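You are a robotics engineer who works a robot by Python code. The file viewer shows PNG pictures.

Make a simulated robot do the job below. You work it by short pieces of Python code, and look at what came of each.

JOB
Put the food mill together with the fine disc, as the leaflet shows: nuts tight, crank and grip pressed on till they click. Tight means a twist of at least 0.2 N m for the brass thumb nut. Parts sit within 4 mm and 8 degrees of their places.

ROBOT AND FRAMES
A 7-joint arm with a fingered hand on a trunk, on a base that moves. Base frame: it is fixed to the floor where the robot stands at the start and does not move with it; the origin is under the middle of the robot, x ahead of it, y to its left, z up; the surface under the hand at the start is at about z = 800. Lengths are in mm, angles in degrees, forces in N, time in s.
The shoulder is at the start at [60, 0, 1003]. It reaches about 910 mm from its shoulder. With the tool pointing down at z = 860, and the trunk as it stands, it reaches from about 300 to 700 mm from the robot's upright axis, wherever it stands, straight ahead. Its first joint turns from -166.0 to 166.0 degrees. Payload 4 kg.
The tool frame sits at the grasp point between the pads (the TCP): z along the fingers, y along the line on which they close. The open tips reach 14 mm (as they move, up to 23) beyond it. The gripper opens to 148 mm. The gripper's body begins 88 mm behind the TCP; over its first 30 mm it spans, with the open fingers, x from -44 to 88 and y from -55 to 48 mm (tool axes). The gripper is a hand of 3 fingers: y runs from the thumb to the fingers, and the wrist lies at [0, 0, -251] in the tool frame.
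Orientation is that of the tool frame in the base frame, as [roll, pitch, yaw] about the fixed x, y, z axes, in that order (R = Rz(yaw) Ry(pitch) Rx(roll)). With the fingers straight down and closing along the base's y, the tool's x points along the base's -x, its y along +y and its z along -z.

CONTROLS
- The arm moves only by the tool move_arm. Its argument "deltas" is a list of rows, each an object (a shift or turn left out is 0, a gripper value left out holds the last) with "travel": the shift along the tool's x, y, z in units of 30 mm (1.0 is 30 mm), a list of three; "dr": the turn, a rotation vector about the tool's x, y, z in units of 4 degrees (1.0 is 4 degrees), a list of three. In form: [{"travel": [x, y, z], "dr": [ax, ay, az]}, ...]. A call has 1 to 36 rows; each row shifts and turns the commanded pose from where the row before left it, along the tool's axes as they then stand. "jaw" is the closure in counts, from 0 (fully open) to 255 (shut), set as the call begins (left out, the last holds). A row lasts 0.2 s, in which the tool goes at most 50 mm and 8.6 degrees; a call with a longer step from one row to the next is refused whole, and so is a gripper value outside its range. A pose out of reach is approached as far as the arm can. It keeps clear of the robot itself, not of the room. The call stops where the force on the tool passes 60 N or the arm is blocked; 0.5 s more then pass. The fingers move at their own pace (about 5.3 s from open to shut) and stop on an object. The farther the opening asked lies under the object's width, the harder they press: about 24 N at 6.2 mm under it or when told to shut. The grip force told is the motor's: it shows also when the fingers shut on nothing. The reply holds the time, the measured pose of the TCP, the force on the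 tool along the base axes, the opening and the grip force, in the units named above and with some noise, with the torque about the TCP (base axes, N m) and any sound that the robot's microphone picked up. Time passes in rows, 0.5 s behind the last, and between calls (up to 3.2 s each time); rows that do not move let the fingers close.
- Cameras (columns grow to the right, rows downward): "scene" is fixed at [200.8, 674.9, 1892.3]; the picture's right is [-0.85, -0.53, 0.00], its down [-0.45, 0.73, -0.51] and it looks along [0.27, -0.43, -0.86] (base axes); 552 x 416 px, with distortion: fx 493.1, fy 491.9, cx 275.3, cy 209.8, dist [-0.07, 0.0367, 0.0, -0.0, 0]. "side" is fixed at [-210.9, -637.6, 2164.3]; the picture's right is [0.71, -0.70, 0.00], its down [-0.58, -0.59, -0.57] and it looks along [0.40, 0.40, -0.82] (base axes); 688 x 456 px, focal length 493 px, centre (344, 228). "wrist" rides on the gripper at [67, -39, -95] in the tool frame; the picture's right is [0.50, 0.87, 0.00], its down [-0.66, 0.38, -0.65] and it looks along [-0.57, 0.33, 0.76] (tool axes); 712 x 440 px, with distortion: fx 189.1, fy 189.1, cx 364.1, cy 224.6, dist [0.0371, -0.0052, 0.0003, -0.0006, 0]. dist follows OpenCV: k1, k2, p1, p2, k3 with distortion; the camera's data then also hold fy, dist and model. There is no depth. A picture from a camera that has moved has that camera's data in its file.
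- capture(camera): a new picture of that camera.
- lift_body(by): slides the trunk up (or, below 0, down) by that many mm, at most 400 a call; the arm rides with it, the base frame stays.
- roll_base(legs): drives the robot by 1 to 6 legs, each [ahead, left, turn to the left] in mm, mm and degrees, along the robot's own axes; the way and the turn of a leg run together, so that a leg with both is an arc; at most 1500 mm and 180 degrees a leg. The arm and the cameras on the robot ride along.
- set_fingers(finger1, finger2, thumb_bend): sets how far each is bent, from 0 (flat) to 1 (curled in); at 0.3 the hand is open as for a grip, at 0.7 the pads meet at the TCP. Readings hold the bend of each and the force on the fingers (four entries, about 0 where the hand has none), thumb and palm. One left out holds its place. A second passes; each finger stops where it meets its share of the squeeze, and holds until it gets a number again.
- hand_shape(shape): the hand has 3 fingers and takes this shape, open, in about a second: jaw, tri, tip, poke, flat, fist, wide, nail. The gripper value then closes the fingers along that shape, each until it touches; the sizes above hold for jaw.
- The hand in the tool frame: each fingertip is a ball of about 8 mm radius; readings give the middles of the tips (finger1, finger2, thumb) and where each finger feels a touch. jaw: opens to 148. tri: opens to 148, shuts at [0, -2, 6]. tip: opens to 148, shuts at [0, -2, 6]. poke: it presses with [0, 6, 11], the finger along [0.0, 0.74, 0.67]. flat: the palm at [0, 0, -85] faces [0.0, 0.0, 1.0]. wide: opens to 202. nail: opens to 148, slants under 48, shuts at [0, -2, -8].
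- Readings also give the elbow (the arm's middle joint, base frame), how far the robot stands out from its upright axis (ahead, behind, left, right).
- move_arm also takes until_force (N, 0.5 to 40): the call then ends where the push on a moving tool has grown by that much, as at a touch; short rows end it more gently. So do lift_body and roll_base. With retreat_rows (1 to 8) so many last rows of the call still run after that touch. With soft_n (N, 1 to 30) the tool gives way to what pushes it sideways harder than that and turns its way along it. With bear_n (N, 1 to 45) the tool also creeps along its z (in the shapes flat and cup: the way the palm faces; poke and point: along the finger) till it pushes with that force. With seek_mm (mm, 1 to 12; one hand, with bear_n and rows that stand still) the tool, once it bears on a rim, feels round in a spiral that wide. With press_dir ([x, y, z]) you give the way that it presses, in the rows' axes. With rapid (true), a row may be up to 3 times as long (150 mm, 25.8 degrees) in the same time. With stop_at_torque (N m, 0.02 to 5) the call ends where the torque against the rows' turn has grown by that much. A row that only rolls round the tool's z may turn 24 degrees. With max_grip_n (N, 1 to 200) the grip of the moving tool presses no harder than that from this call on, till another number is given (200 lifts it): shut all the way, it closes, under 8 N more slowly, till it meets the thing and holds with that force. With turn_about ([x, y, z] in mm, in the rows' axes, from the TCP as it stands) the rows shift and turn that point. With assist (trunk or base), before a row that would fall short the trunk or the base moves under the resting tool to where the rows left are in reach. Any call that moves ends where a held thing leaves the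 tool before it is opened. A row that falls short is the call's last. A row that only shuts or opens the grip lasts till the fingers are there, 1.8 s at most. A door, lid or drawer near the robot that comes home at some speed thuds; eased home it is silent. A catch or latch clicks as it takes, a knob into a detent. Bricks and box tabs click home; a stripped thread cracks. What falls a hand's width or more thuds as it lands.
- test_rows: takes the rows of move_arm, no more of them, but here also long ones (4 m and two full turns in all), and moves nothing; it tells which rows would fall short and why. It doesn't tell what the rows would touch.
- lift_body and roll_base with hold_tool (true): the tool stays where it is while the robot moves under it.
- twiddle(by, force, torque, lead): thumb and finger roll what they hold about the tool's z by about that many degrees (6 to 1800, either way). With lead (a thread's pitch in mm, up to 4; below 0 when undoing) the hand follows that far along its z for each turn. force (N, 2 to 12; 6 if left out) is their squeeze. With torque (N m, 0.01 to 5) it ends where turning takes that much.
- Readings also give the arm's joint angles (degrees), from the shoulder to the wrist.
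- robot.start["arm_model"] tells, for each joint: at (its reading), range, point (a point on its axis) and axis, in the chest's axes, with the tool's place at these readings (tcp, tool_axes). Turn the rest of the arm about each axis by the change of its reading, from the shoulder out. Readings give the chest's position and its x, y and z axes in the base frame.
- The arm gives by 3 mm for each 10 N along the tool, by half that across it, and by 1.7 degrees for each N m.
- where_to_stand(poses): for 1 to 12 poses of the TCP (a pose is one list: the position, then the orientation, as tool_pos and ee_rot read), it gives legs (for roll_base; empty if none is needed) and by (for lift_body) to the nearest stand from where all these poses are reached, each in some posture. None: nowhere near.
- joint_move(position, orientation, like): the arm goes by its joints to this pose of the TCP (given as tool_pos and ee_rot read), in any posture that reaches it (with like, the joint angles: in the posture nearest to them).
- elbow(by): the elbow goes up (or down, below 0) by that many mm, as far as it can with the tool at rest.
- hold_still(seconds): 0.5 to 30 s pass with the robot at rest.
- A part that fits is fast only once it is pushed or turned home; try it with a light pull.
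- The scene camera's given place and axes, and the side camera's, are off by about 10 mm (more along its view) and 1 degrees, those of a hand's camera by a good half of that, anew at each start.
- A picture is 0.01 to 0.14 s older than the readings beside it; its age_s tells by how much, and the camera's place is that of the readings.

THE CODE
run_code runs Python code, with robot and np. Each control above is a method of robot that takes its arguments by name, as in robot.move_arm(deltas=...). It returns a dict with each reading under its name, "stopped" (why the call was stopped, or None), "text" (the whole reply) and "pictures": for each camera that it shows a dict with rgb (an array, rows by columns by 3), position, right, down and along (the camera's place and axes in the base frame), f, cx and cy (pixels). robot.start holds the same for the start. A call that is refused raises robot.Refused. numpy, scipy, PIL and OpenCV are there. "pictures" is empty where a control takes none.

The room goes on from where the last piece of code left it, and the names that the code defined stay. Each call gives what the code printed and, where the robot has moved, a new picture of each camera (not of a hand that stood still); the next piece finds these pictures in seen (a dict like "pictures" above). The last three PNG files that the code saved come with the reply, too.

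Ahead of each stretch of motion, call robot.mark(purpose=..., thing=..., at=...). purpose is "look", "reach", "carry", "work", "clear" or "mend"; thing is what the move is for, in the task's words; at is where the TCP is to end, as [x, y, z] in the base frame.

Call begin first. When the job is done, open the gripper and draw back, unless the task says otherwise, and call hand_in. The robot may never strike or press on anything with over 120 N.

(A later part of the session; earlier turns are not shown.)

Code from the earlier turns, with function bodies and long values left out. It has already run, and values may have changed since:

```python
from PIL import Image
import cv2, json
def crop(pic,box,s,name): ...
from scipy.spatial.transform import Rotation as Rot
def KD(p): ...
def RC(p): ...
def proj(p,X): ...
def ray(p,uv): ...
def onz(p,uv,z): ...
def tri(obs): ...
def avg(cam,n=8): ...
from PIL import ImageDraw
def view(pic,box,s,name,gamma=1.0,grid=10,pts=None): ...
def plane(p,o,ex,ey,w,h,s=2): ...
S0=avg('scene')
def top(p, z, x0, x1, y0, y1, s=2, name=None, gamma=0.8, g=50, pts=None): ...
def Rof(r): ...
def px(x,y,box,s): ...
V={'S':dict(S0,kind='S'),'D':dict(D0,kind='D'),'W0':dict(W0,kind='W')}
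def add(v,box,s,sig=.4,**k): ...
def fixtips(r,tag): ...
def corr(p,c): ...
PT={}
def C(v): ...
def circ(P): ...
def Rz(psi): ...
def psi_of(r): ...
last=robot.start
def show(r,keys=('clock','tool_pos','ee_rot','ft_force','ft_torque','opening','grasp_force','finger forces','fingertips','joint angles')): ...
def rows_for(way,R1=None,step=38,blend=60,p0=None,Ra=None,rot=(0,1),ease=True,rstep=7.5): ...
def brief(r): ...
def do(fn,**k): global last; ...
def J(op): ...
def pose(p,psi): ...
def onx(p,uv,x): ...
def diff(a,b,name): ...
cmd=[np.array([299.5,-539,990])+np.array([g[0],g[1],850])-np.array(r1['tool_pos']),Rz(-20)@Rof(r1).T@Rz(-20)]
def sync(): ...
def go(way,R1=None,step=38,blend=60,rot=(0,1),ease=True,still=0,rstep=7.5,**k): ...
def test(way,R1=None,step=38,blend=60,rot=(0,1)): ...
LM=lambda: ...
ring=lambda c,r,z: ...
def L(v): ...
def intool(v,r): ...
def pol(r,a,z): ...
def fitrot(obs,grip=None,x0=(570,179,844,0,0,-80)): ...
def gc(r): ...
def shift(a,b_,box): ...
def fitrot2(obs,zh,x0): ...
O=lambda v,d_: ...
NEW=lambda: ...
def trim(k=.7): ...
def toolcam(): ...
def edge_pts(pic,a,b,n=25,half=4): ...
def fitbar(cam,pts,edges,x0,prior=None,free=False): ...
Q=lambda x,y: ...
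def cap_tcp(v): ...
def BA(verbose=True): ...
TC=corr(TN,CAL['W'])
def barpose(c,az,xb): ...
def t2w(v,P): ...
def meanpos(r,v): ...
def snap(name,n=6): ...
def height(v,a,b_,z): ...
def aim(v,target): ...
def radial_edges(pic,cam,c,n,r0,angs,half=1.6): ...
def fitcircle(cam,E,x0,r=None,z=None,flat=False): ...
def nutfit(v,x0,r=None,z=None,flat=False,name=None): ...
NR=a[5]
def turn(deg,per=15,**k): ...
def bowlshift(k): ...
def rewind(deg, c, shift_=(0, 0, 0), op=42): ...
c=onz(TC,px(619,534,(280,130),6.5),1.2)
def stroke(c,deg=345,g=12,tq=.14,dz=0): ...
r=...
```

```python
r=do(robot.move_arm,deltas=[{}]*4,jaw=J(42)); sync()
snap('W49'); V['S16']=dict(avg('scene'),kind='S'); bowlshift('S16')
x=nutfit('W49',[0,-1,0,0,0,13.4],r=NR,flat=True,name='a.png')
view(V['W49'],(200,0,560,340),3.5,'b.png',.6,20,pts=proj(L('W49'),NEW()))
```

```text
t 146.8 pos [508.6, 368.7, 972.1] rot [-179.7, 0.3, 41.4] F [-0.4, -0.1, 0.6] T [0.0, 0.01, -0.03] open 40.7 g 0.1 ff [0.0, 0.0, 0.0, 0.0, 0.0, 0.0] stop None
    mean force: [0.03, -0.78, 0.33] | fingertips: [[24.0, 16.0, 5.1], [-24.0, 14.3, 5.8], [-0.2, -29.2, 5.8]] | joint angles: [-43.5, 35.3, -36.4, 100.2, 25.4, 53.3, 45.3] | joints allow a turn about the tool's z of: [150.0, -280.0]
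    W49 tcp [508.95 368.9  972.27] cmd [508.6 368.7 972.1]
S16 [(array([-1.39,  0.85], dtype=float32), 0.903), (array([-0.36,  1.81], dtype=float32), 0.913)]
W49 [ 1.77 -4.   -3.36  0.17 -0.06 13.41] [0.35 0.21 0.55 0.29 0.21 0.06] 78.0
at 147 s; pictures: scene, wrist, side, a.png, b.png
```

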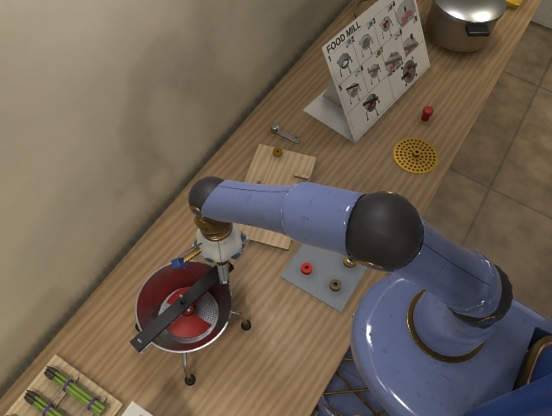

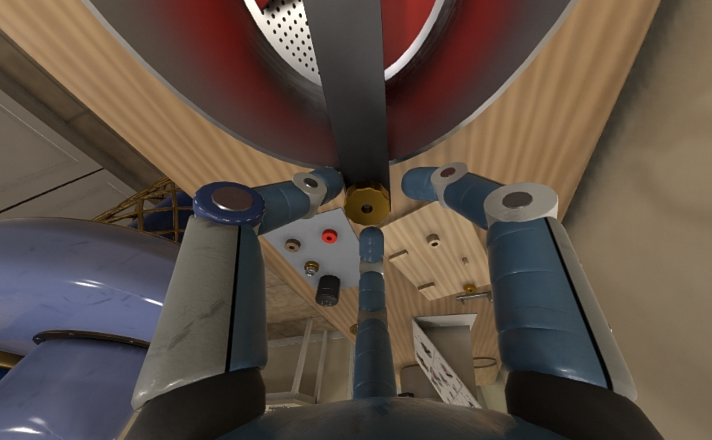

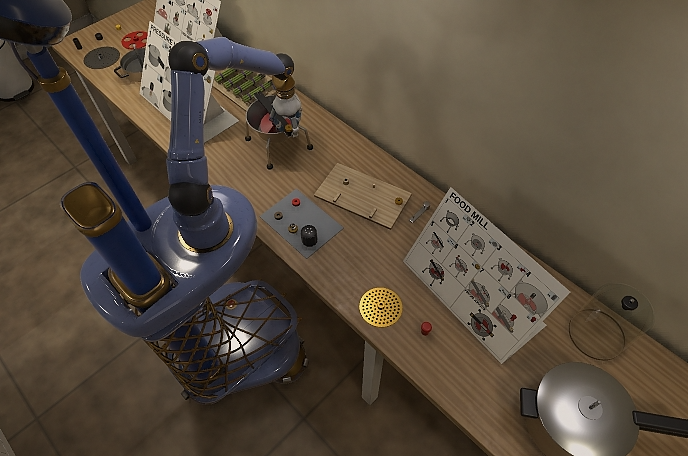

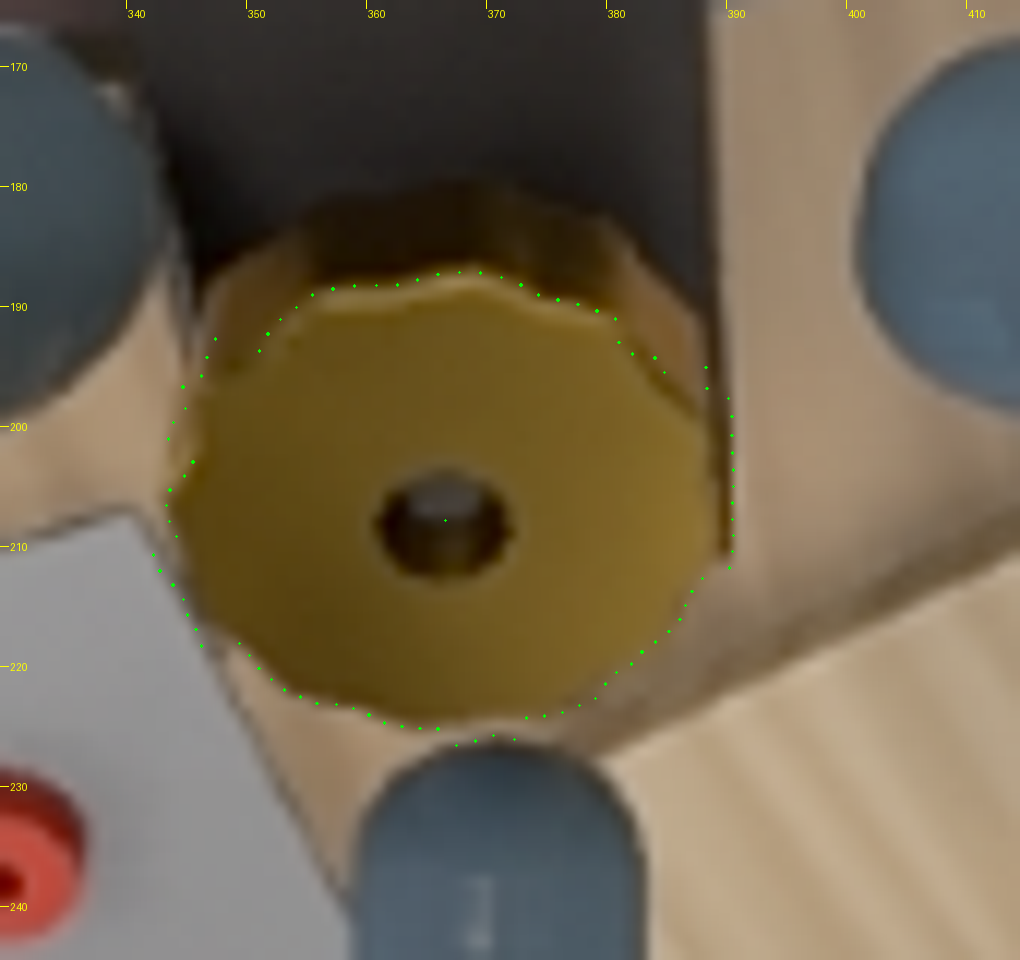

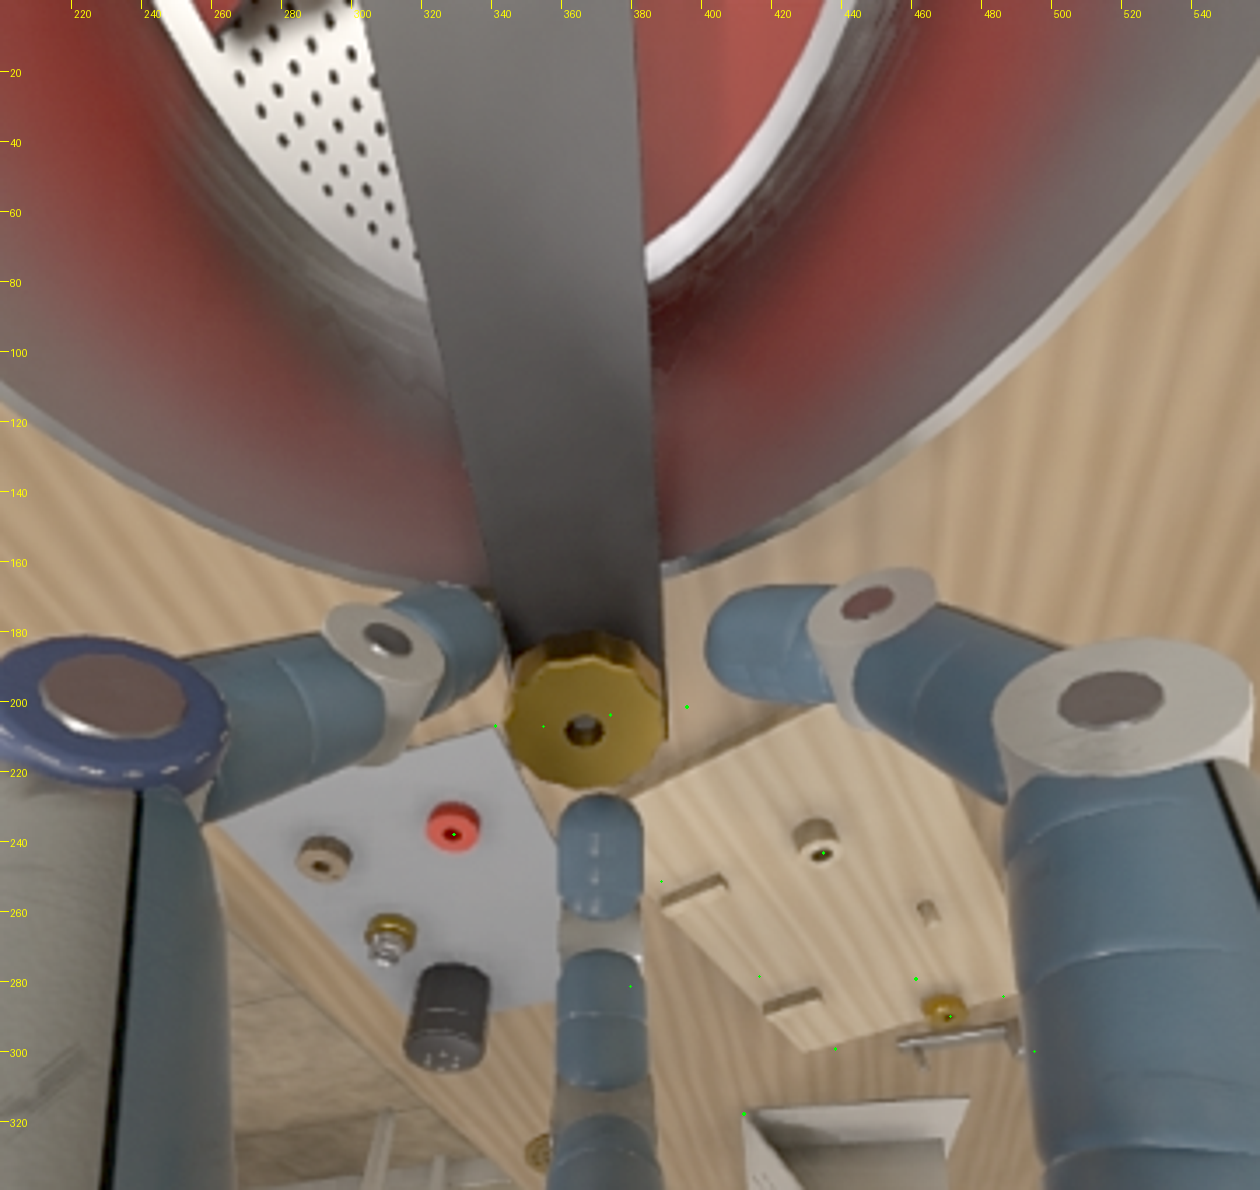

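```python
c=onz(TC,px(444,528,(330,165),12),0);print(c)
r=do(robot.move_arm,deltas=[{'travel':[c[0]/30,(c[1]-.3)/30,-2.3/30]}],jaw=J(34)); sync()
snap('W50')
view(V['W50'],(330,165,415,245),9,'b.png',.7,pts=proj(TC,[[0,0,2.3]]))
try:
    r=do(robot.twiddle,by=360,lead=1.0,torque=0.3,force=8); sync()
    print(r['text'])
except robot.Refused as e: print('refused',e)
snap('W51'); V['S17']=dict(avg('scene'),kind='S'); bowlshift('S17')
view(V['W51'],(300,150,445,265),8,'a.png',.7,pts=proj(TC,[[0,0,2.3]]))
```

```text
[-0.77 -2.58  0.  ]
t 147.5 pos [508.2, 371.9, 972.6] rot [-179.7, 0.2, 41.5] F [0.1, 0.5, 0.2] T [-0.01, 0.02, -0.01] open 37.1 g 3.1 ff [0.1, 0.1, 0.0, 0.1, 0.0, 0.0] stop None
    fingertips: [[22.1, 11.5, 5.7], [-22.2, 13.7, 5.2], [-0.3, -25.4, 4.6]] | joint angles: [-44.2, 35.0, -36.5, 100.3, 25.2, 53.5, 46.0] | joints allow a turn about the tool's z of: [150.0, -280.0]
    W50 tcp [507.56 372.47 973.06] cmd [508.2 371.9 972.6]
t 188.9 pos [486.4, 367.1, 972.7] rot [179.5, 0.0, -29.0] F [-0.4, 0.8, 0.4] T [0.02, 0.01, -0.02] open 52.7 g 0.1 ff [0.0, 0.0, 0.0, 0.1, 0.0, 0.0] stop None
    mean force: [-1.12, -1.56, 0.45] | fingertips: [[30.1, 18.9, 5.6], [-29.9, 17.2, 5.6], [0.0, -35.4, 5.9]] | joint angles: [-44.9, 31.7, -35.7, 105.4, 22.9, 50.7, 117.7] | fingers rolled: 360.0 | strokes: 6
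clock: 188.9
tool_pos: [486.4, 367.1, 972.7]
ee_rot: [179.5, 0.0, -29.0]
ft_force: [-0.4, 0.8, 0.4]
mean force: [-1.12, -1.56, 0.45]
ft_torque: [0.02, 0.01, -0.02]
opening: 52.7
grasp_force: 0.1
shape: jaw
bend: [0.55, 0.56, 0.56]
finger forces: [0.0, 0.0, 0.0, 0.1, 0.0, 0.0]
fingertips: [[30.1, 18.9, 5.6], [-29.9, 17.2, 5.6], [0.0, -35.4, 5.9]]
joint angles: [-44.9, 31.7, -35.7, 105.4, 22.9, 50.7, 117.7]
elbow: [217.2, 362.7, 1406.6]
trunk travel left (down, up): [-568.0, 22.0]
robot x, y, heading: [-0.9, 234.4, 0.3]
stands out: [597.0, 285.0, 323.0, 298.0]
chest position: [0.3, 233.3, 1132.8]
chest axes: [[1.0, 0.0045, -0.0001], [-0.0045, 1.0, -0.0001], [0.0001, 0.0001, 1.0]]
fingers rolled: 360.0
strokes: 6
    W51 tcp [486.11 366.21 972.64] cmd [486.4 367.1 972.7]
S17 [(array([-2.25,  2.37], dtype=float32), 0.886), None]
at 189 s; pictures: scene, wrist, side, b.png, a.png
```

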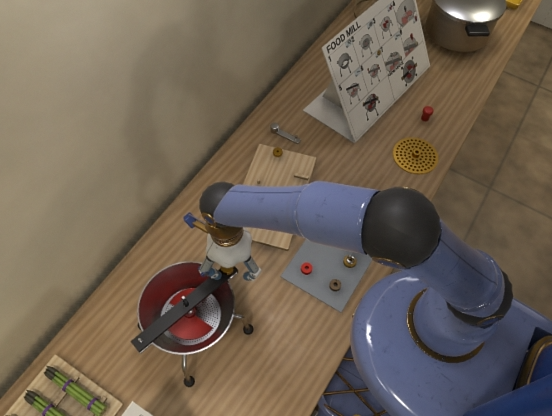

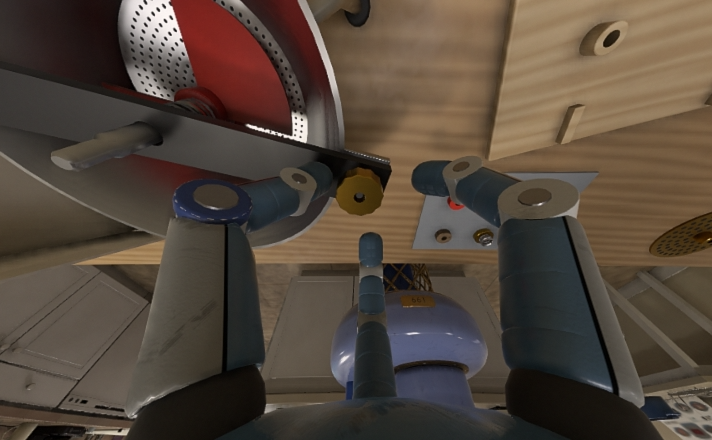

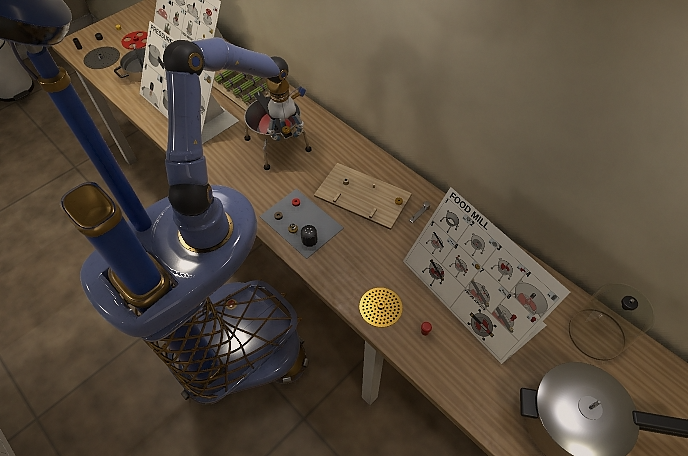

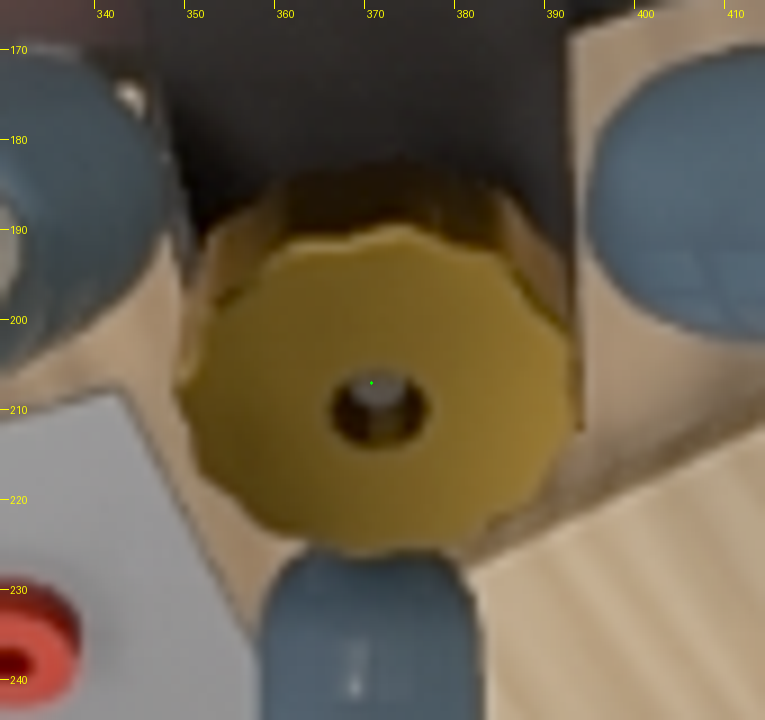

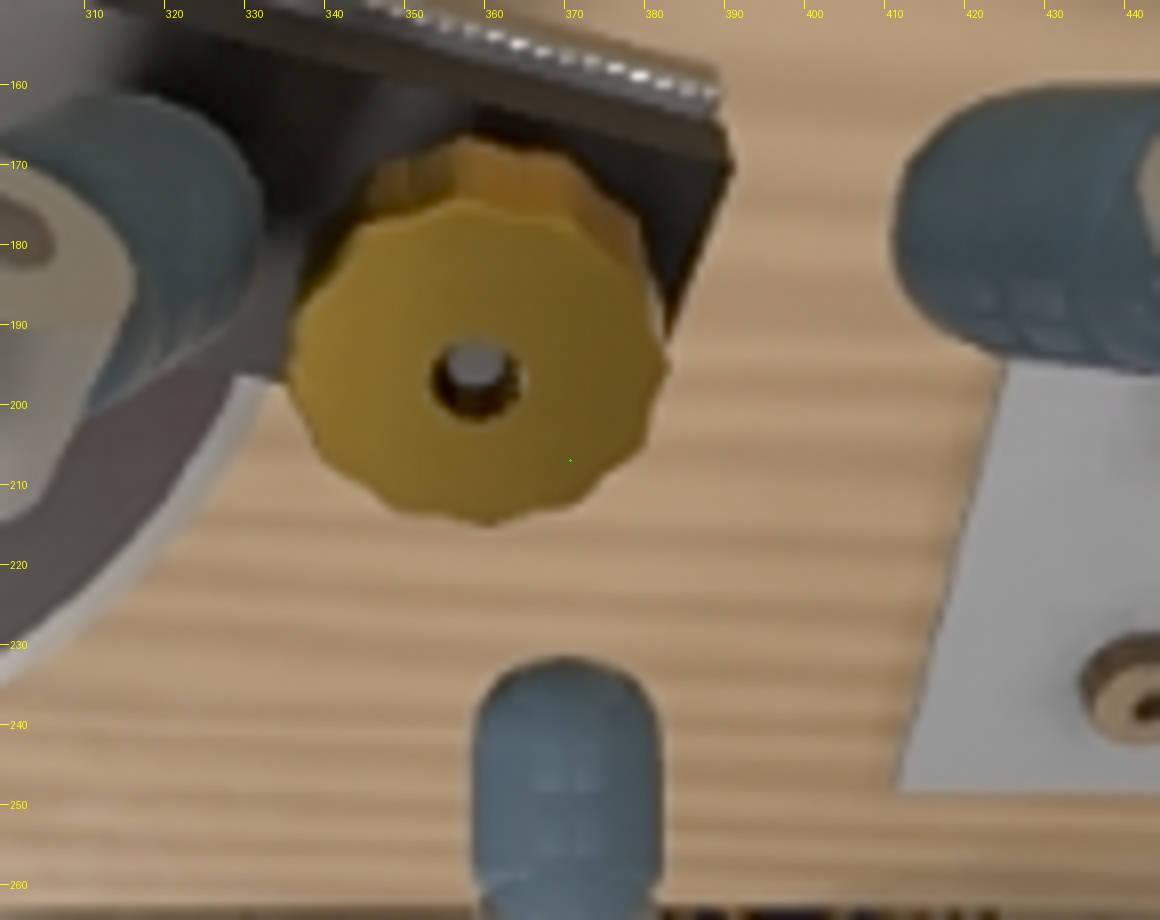

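```python
def hole(v,guess,z):
    a=V[v]['rgb'].astype(float); yel=(a[...,0]+a[...,1])/2-a[...,2]
    u0,v0=int(guess[0]),int(guess[1]);H=13
    sub=cv2.resize(yel[v0-H:v0+H+1,u0-H:u0+H+1],None,fx=4,fy=4,interpolation=cv2.INTER_LINEAR)
    m=(sub<.62*np.median(sub)).astype(np.uint8)
    n,lab,st,cen=cv2.connectedComponentsWithStats(m)
    ok=[i for i in range(1,n) if 500<st[i,4]<2200 and st[i,0]>0 and st[i,1]>0 and st[i,0]+st[i,2]<m.shape[1] and st[i,1]+st[i,3]<m.shape[0]]
    if not ok: print('no hole',st);return None
    i=ok[0];uv=(cen[i]+.5)/4-.5+[u0-H,v0-H];q=onz(TC,uv,z);print('   hole',v,uv,st[i,4]/16,q);return q
c=hole('W51',(359,197),1.6); hole('W49',(366,208),0); hole('W47',(371,210),1.5); hole('W50',(371,210),1)
for z in (0,1,2,3):print(z,np.linalg.norm(onz(TC,px(286,372,(300,150),8),z)-onz(TC,px(670,368,(300,150),8),z)))
print(psi_of(last))
R=Rof(last); tilt=Rot.from_matrix(R.T@Rz(psi_of(last))).as_rotvec(degrees=True)
rows=[{'travel':[c[0]/60,c[1]/60,-.5/60],'dr':(tilt/8).tolist()}]*2+[{'dr':[0,0,-23.25/4]}]*12
r=do(robot.move_arm,deltas=rows,jaw=J(42)); sync()
snap('W52'); c=hole('W52',(371,208),2)
view(V['W52'],(330,165,415,245),9,'a.png',.7,pts=proj(TC,[[0,0,2]]))
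```

```text
hole W51 [359.06 197.  ] 86.75 [ 3.2  -9.85  1.6 ]
   hole W49 [366.28 208.24] 77.125 [-0.67 -2.79  0.  ]
   hole W47 [370.76 209.77] 68.6875 [-1.25  0.72  1.5 ]
   hole W50 [371.38 209.97] 67.75 [-0.88  0.92  1.  ]
0 27.161835257524707
1 27.458745464145146
2 27.755655670765577
3 28.05256587738602
151.0
t 192.2 pos [494.8, 373.1, 974.4] rot [179.6, -0.2, -110.0] F [-0.5, -0.2, 0.0] T [0.02, -0.03, -0.01] open 41.6 g 0.1 ff [0.0, 0.1, 0.0, 0.1, 0.0, 0.0] stop None
    fingertips: [[25.2, 15.5, 4.8], [-23.9, 15.0, 6.2], [-0.4, -28.0, 6.4]] | joint angles: [4.9, 31.2, 29.0, 103.2, -18.7, 50.9, -127.2] | joints allow a turn about the tool's z of: [360.0, -80.0]
    W52 tcp [494.7  372.76 974.25] cmd [494.8 373.1 974.4]
   hole W52 [367.54 210.73] 68.4375 [-3.18 -0.43  2.  ]
at 192 s; pictures: scene, wrist, side, a.png
```

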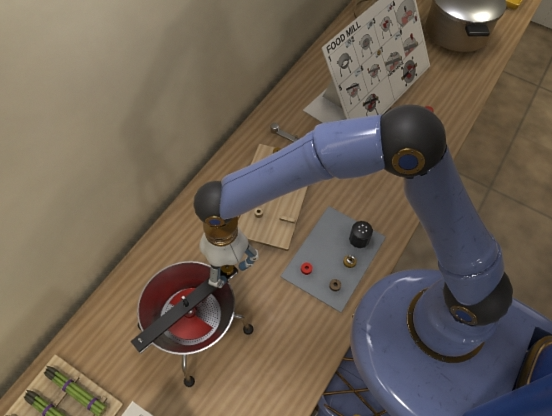

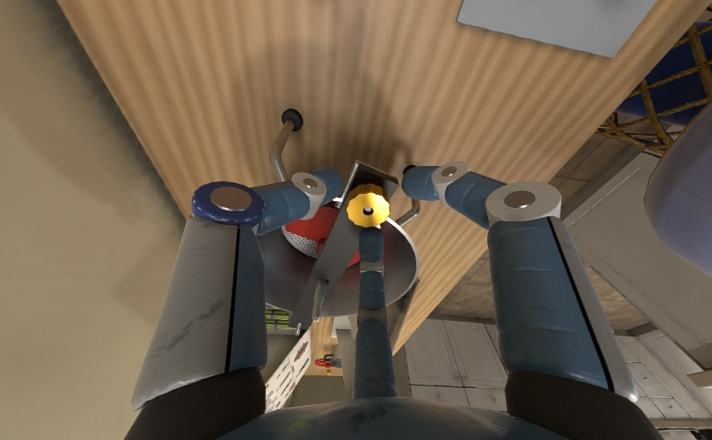

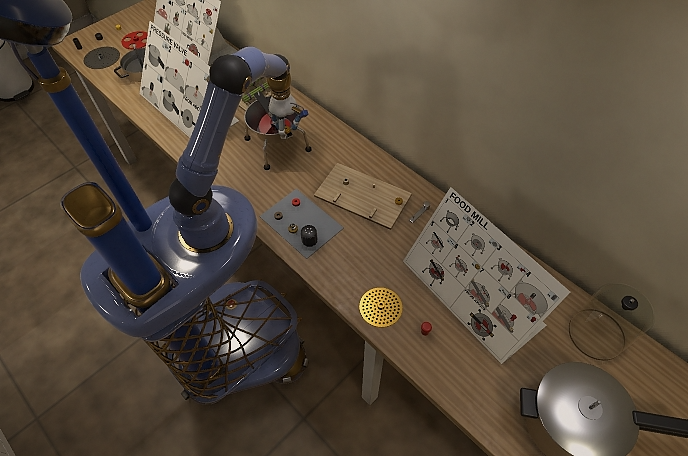

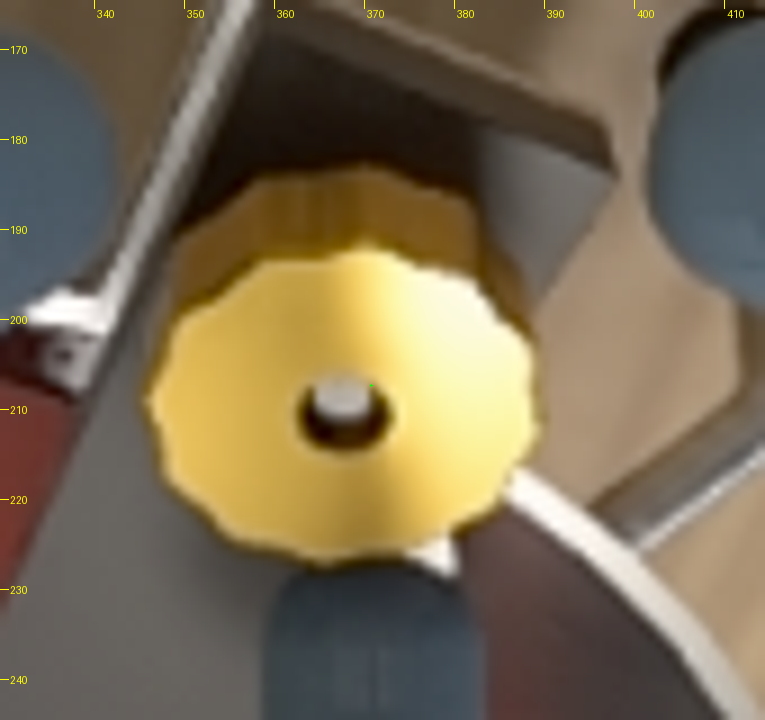

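```python
def sheet(items,name,H=12,s=8,cols=7):
    im=Image.new('RGB',(cols*(2*H*s+4),((len(items)-1)//cols+1)*(2*H*s+4)));meta=[]
    for i,(v,n) in enumerate(items):
        uv=proj(C(v),PT[n])[0];bx=(int(uv[0])-H,int(uv[1])-H,int(uv[0])+H,int(uv[1])+H)
        a=Image.fromarray((255*(V[v]['rgb']/255.)**.7).astype(np.uint8)).crop(bx).resize((2*H*s,2*H*s),Image.BICUBIC)
        d=ImageDraw.Draw(a);d.text((2,2),'%d %s %s'%(i,v,n),fill='yellow')
        o=((i%cols)*(2*H*s+4),(i//cols)*(2*H*s+4));im.paste(a,o);meta.append((v,n,bx,o,s))
    im.save(name);return meta
items=[('W44','mB'),('W44','mC'),('W44','ft2'),('W45','mB'),('W45','mC'),('W45','ft2'),('W46','mB'),('W46','mC'),('W46','red'),('W46','brn'),('W46','ft2'),('W47','mB'),('W47','mC'),('W47','ft2'),('W49','mB'),('W49','red'),('W49','brn'),('W49','stand'),('W49','n1'),('W49','lf2'),('W51','stand'),('W51','mB'),('W51','mA'),('W51','mC'),('W51','brn'),('W52','mB'),('W52','mC'),('W44','e1a')]
meta=sheet(items,'a.png')
view(V['S17'],(120,245,270,395),7,'c.png',0.8)
```

```text
at 192 s; pictures: a.png, c.png
```

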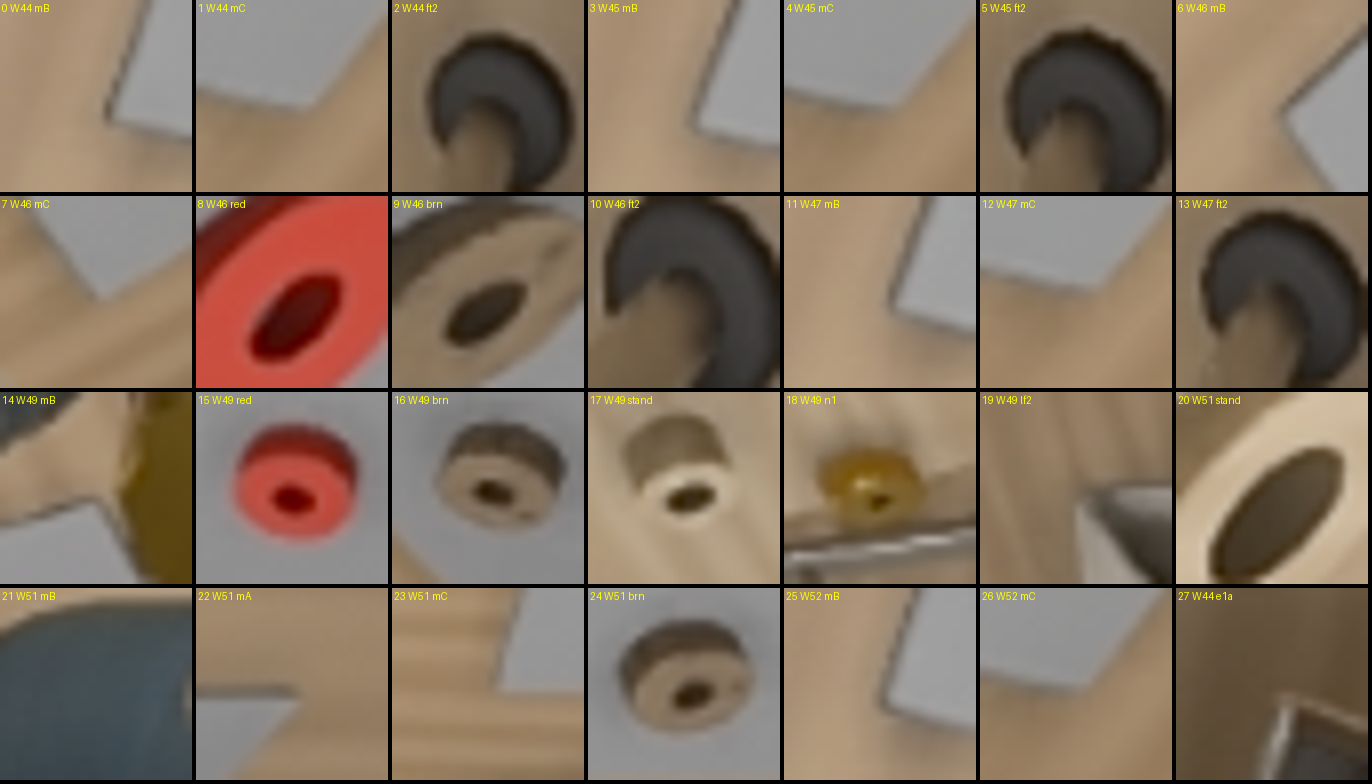

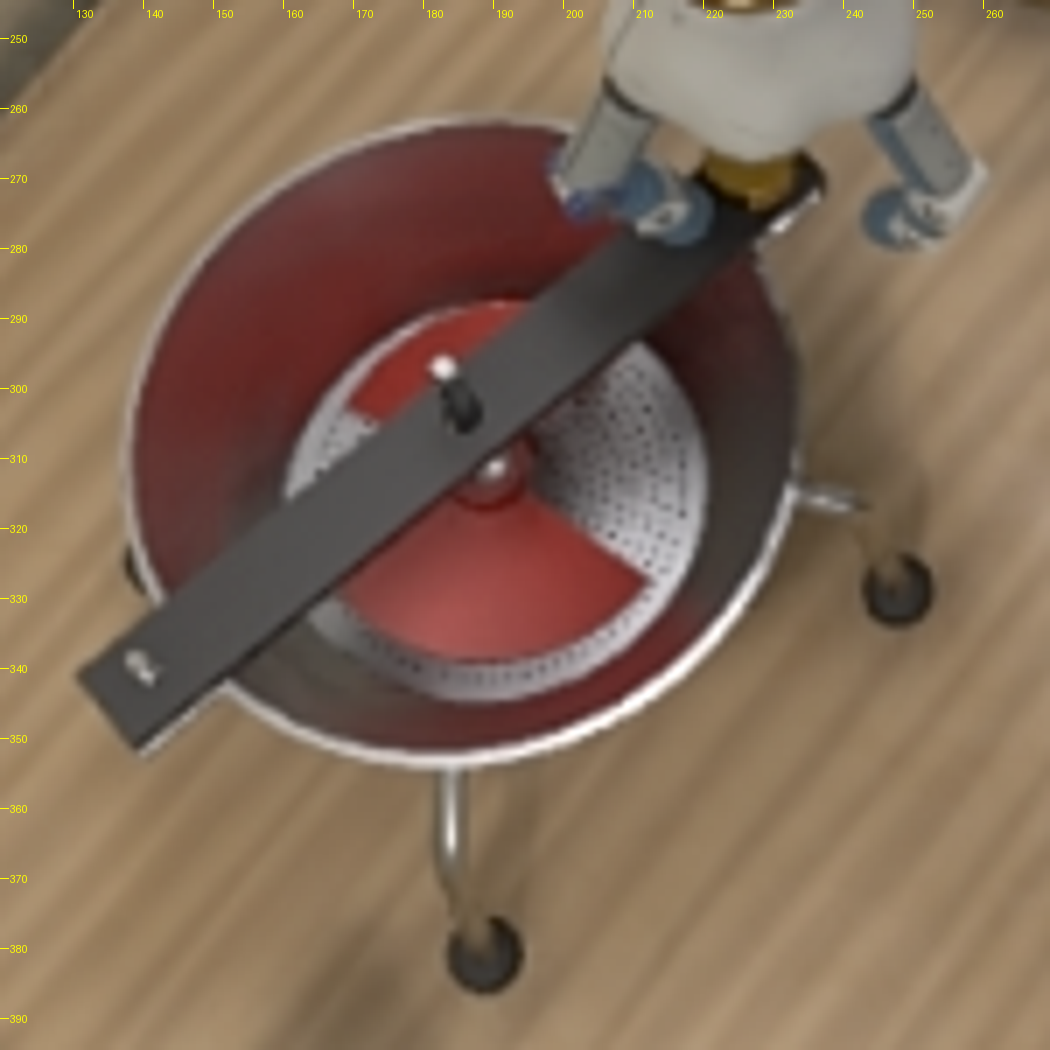

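```python
import inspect
snap('W53')
view(V['W53'],(290,130,460,280),6,'a.png',.7)
view(V['W53'],(0,0,712,440),1.6,'b.png',.7,grid=50)
V['S18']=dict(avg('scene'),kind='S')
view(V['S18'],(120,245,270,400),7,'c.png',.8)
```

```text
W53 tcp [494.7  372.76 974.25] cmd [494.8 373.1 974.4]
at 192 s; pictures: a.png, b.png, c.png
```

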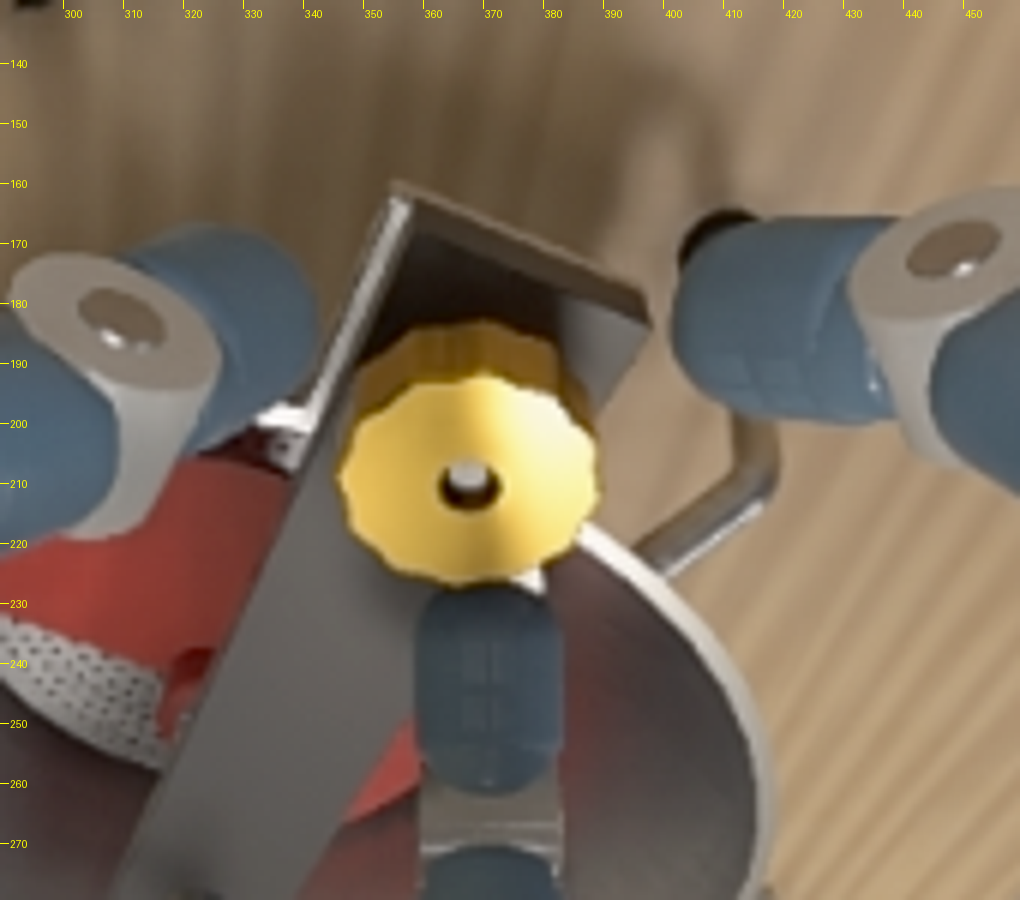

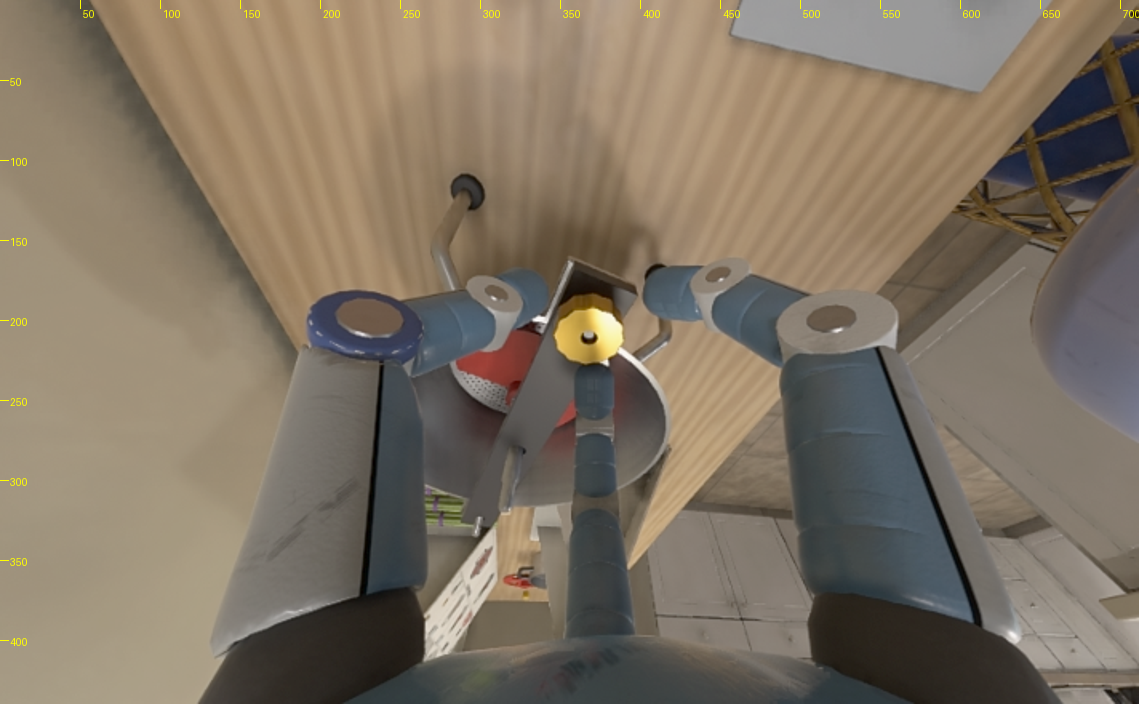

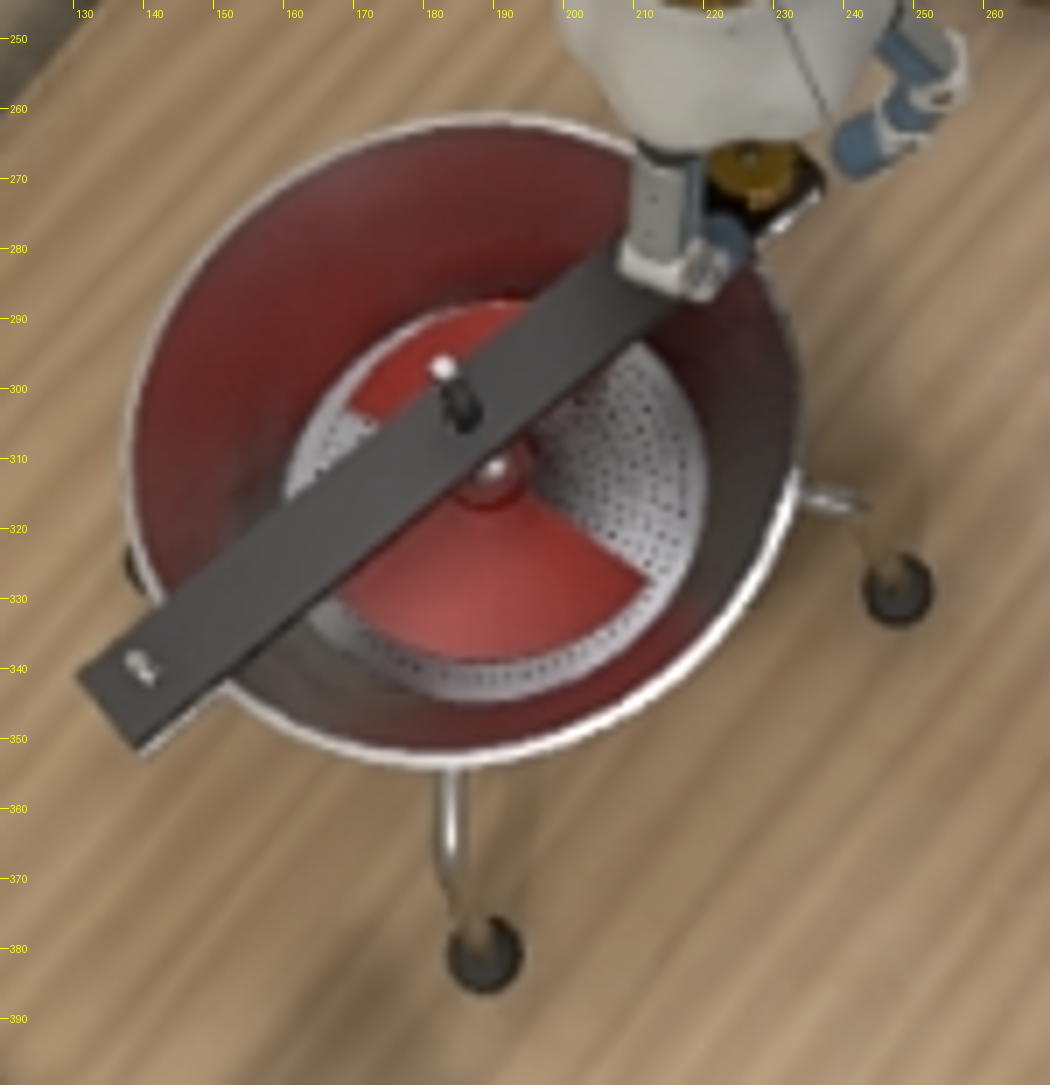

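```python
q=hole('W53',(368,210),3)
R=Rof(last)
d=np.array([-2.3,-1.7,0.5])
robot.mark(purpose='reach',thing='brass thumb nut',at=(cmd[0]+R@d).round(1).tolist())
r=do(robot.move_arm,deltas=[{'travel':(d/30).tolist()}]+[{}]*4,jaw=255,max_grip_n=5)
snap('W54'); hole('W54',(371,213),2.5)
view(V['W54'],(290,130,460,280),6,'a.png',.7)
def tipc(r):
    T=np.array(r['fingertips'])[:,:2]; A=2*(T[1:]-T[0]); b=(T[1:]**2).sum(1)-(T[0]**2).sum(); c=np.linalg.solve(A,b); return c,np.linalg.norm(T[0]-c)
print(tipc(r))
```

```text
hole W53 [367.54 210.73] 69.0625 [-3.82 -0.04  3.  ]
t 193.6 pos [496.6, 375.1, 973.5] rot [179.6, -0.2, -110.2] F [1.1, 0.7, -0.1] T [0.03, 0.0, -0.03] open 23.2 g 3.5 ff [2.7, 4.0, 0.1, 0.0, 3.2, 0.0] stop None
    mean force: [0.31, 0.3, 0.39] | fingertips: [[17.1, 9.4, 6.0], [-16.3, 8.8, 5.9], [0.1, -19.8, 5.9]] | touch: [[11.8, 7.2, 5.8], [-9.6, 8.3, 5.9], [2.1, -12.5, 6.7]] | joint angles: [4.5, 31.7, 28.8, 102.5, -18.7, 51.1, -126.8] | joints allow a turn about the tool's z of: [360.0, -80.0]
    W54 tcp [496.91 374.37 973.62] cmd [494.8 373.1 974.4]
   hole W54 [372.59 209.74] 65.0625 [-1.3   2.08  2.5 ]
(array([ 0.57, -0.53]), np.float64(19.2790929824828))
at 194 s; pictures: scene, wrist, side, a.png
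```

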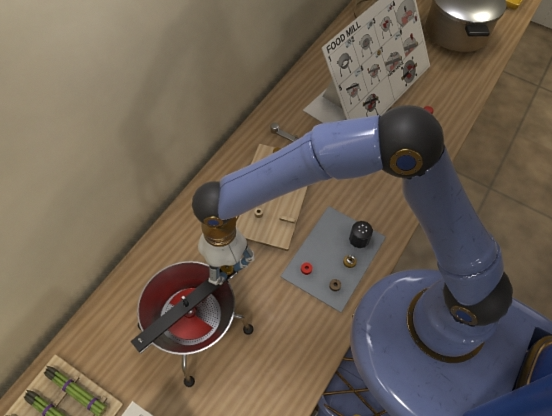

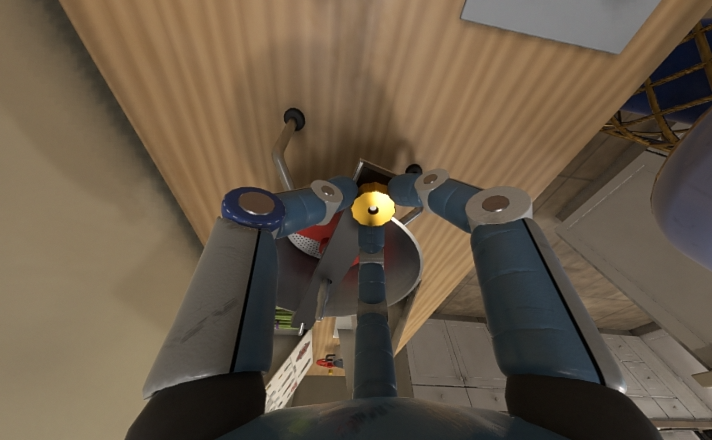

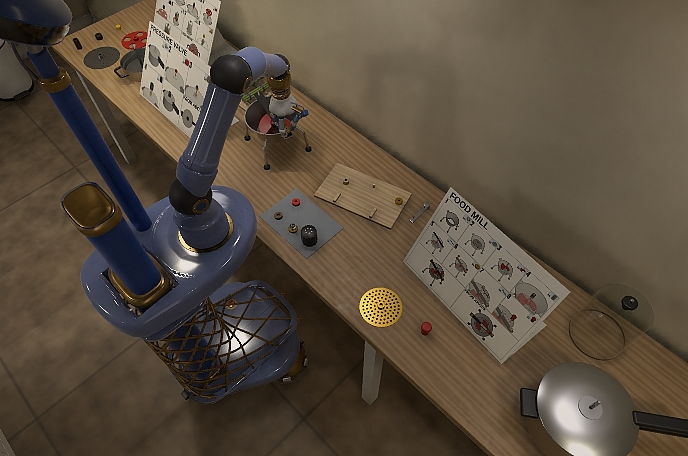

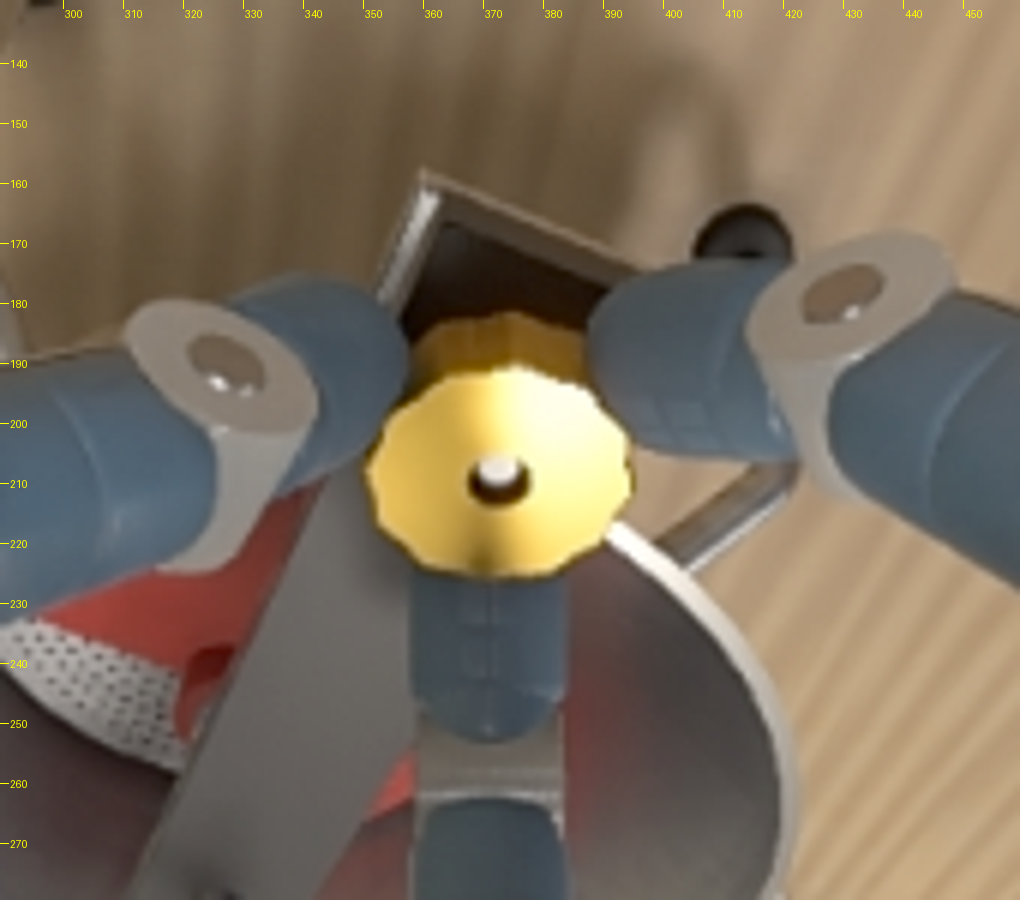

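```python
sync()
robot.mark(purpose='work',thing='brass thumb nut',at=cmd[0].round(1).tolist())
r=turn(345,18,stop_at_torque=.15,until_force=4)
print(tipc(r))
snap('W55'); hole('W55',(371,210),2.5)
view(V['W55'],(290,130,460,280),6,'a.png',.7)
V['S19']=dict(avg('scene'),kind='S'); bowlshift('S18'); bowlshift('S19')
```

```text
t 196.2 pos [495.0, 373.2, 972.9] rot [-179.8, 0.0, 102.8] F [0.4, -1.1, 1.6] T [-0.06, 0.01, -0.05] open 21.3 g 5.6 ff [3.6, 6.8, 0.1, 0.0, 4.4, 0.0] stop stopped in row 10: the force on the tool changed by as much as was asked; the commanded pose now lies on the row's line, as far along as the tool got
    fingertips: [[16.6, 10.2, 4.1], [-17.2, 8.0, 5.2], [0.1, -17.7, 6.0]] | touch: [[11.7, 6.6, 5.0], [-11.2, 6.5, 7.9], [1.9, -12.2, 5.7]] | joint angles: [-20.5, 28.6, -3.6, 102.9, 2.3, 48.8, 3.2] | joints allow a turn about the tool's z of: [210.0, -220.0] | stopped in row 10: the force on the tool changed by as much as was asked; the commanded pose now lies on the row's line, as far along as the tool got
(array([0.22, 1.06]), np.float64(18.75635601709322))
    W55 tcp [495.38 372.91 972.78] cmd [495.  373.2 972.9]
   hole W55 [371.8  209.71] 70.9375 [-1.52  1.65  2.5 ]
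S18 [(array([-2.25,  2.37], dtype=float32), 0.886), None]
S19 [(array([-2.25,  2.38], dtype=float32), 0.887), (array([1.89, 6.48], dtype=float32), 0.879)]
at 196 s; pictures: scene, wrist, side, a.png
```

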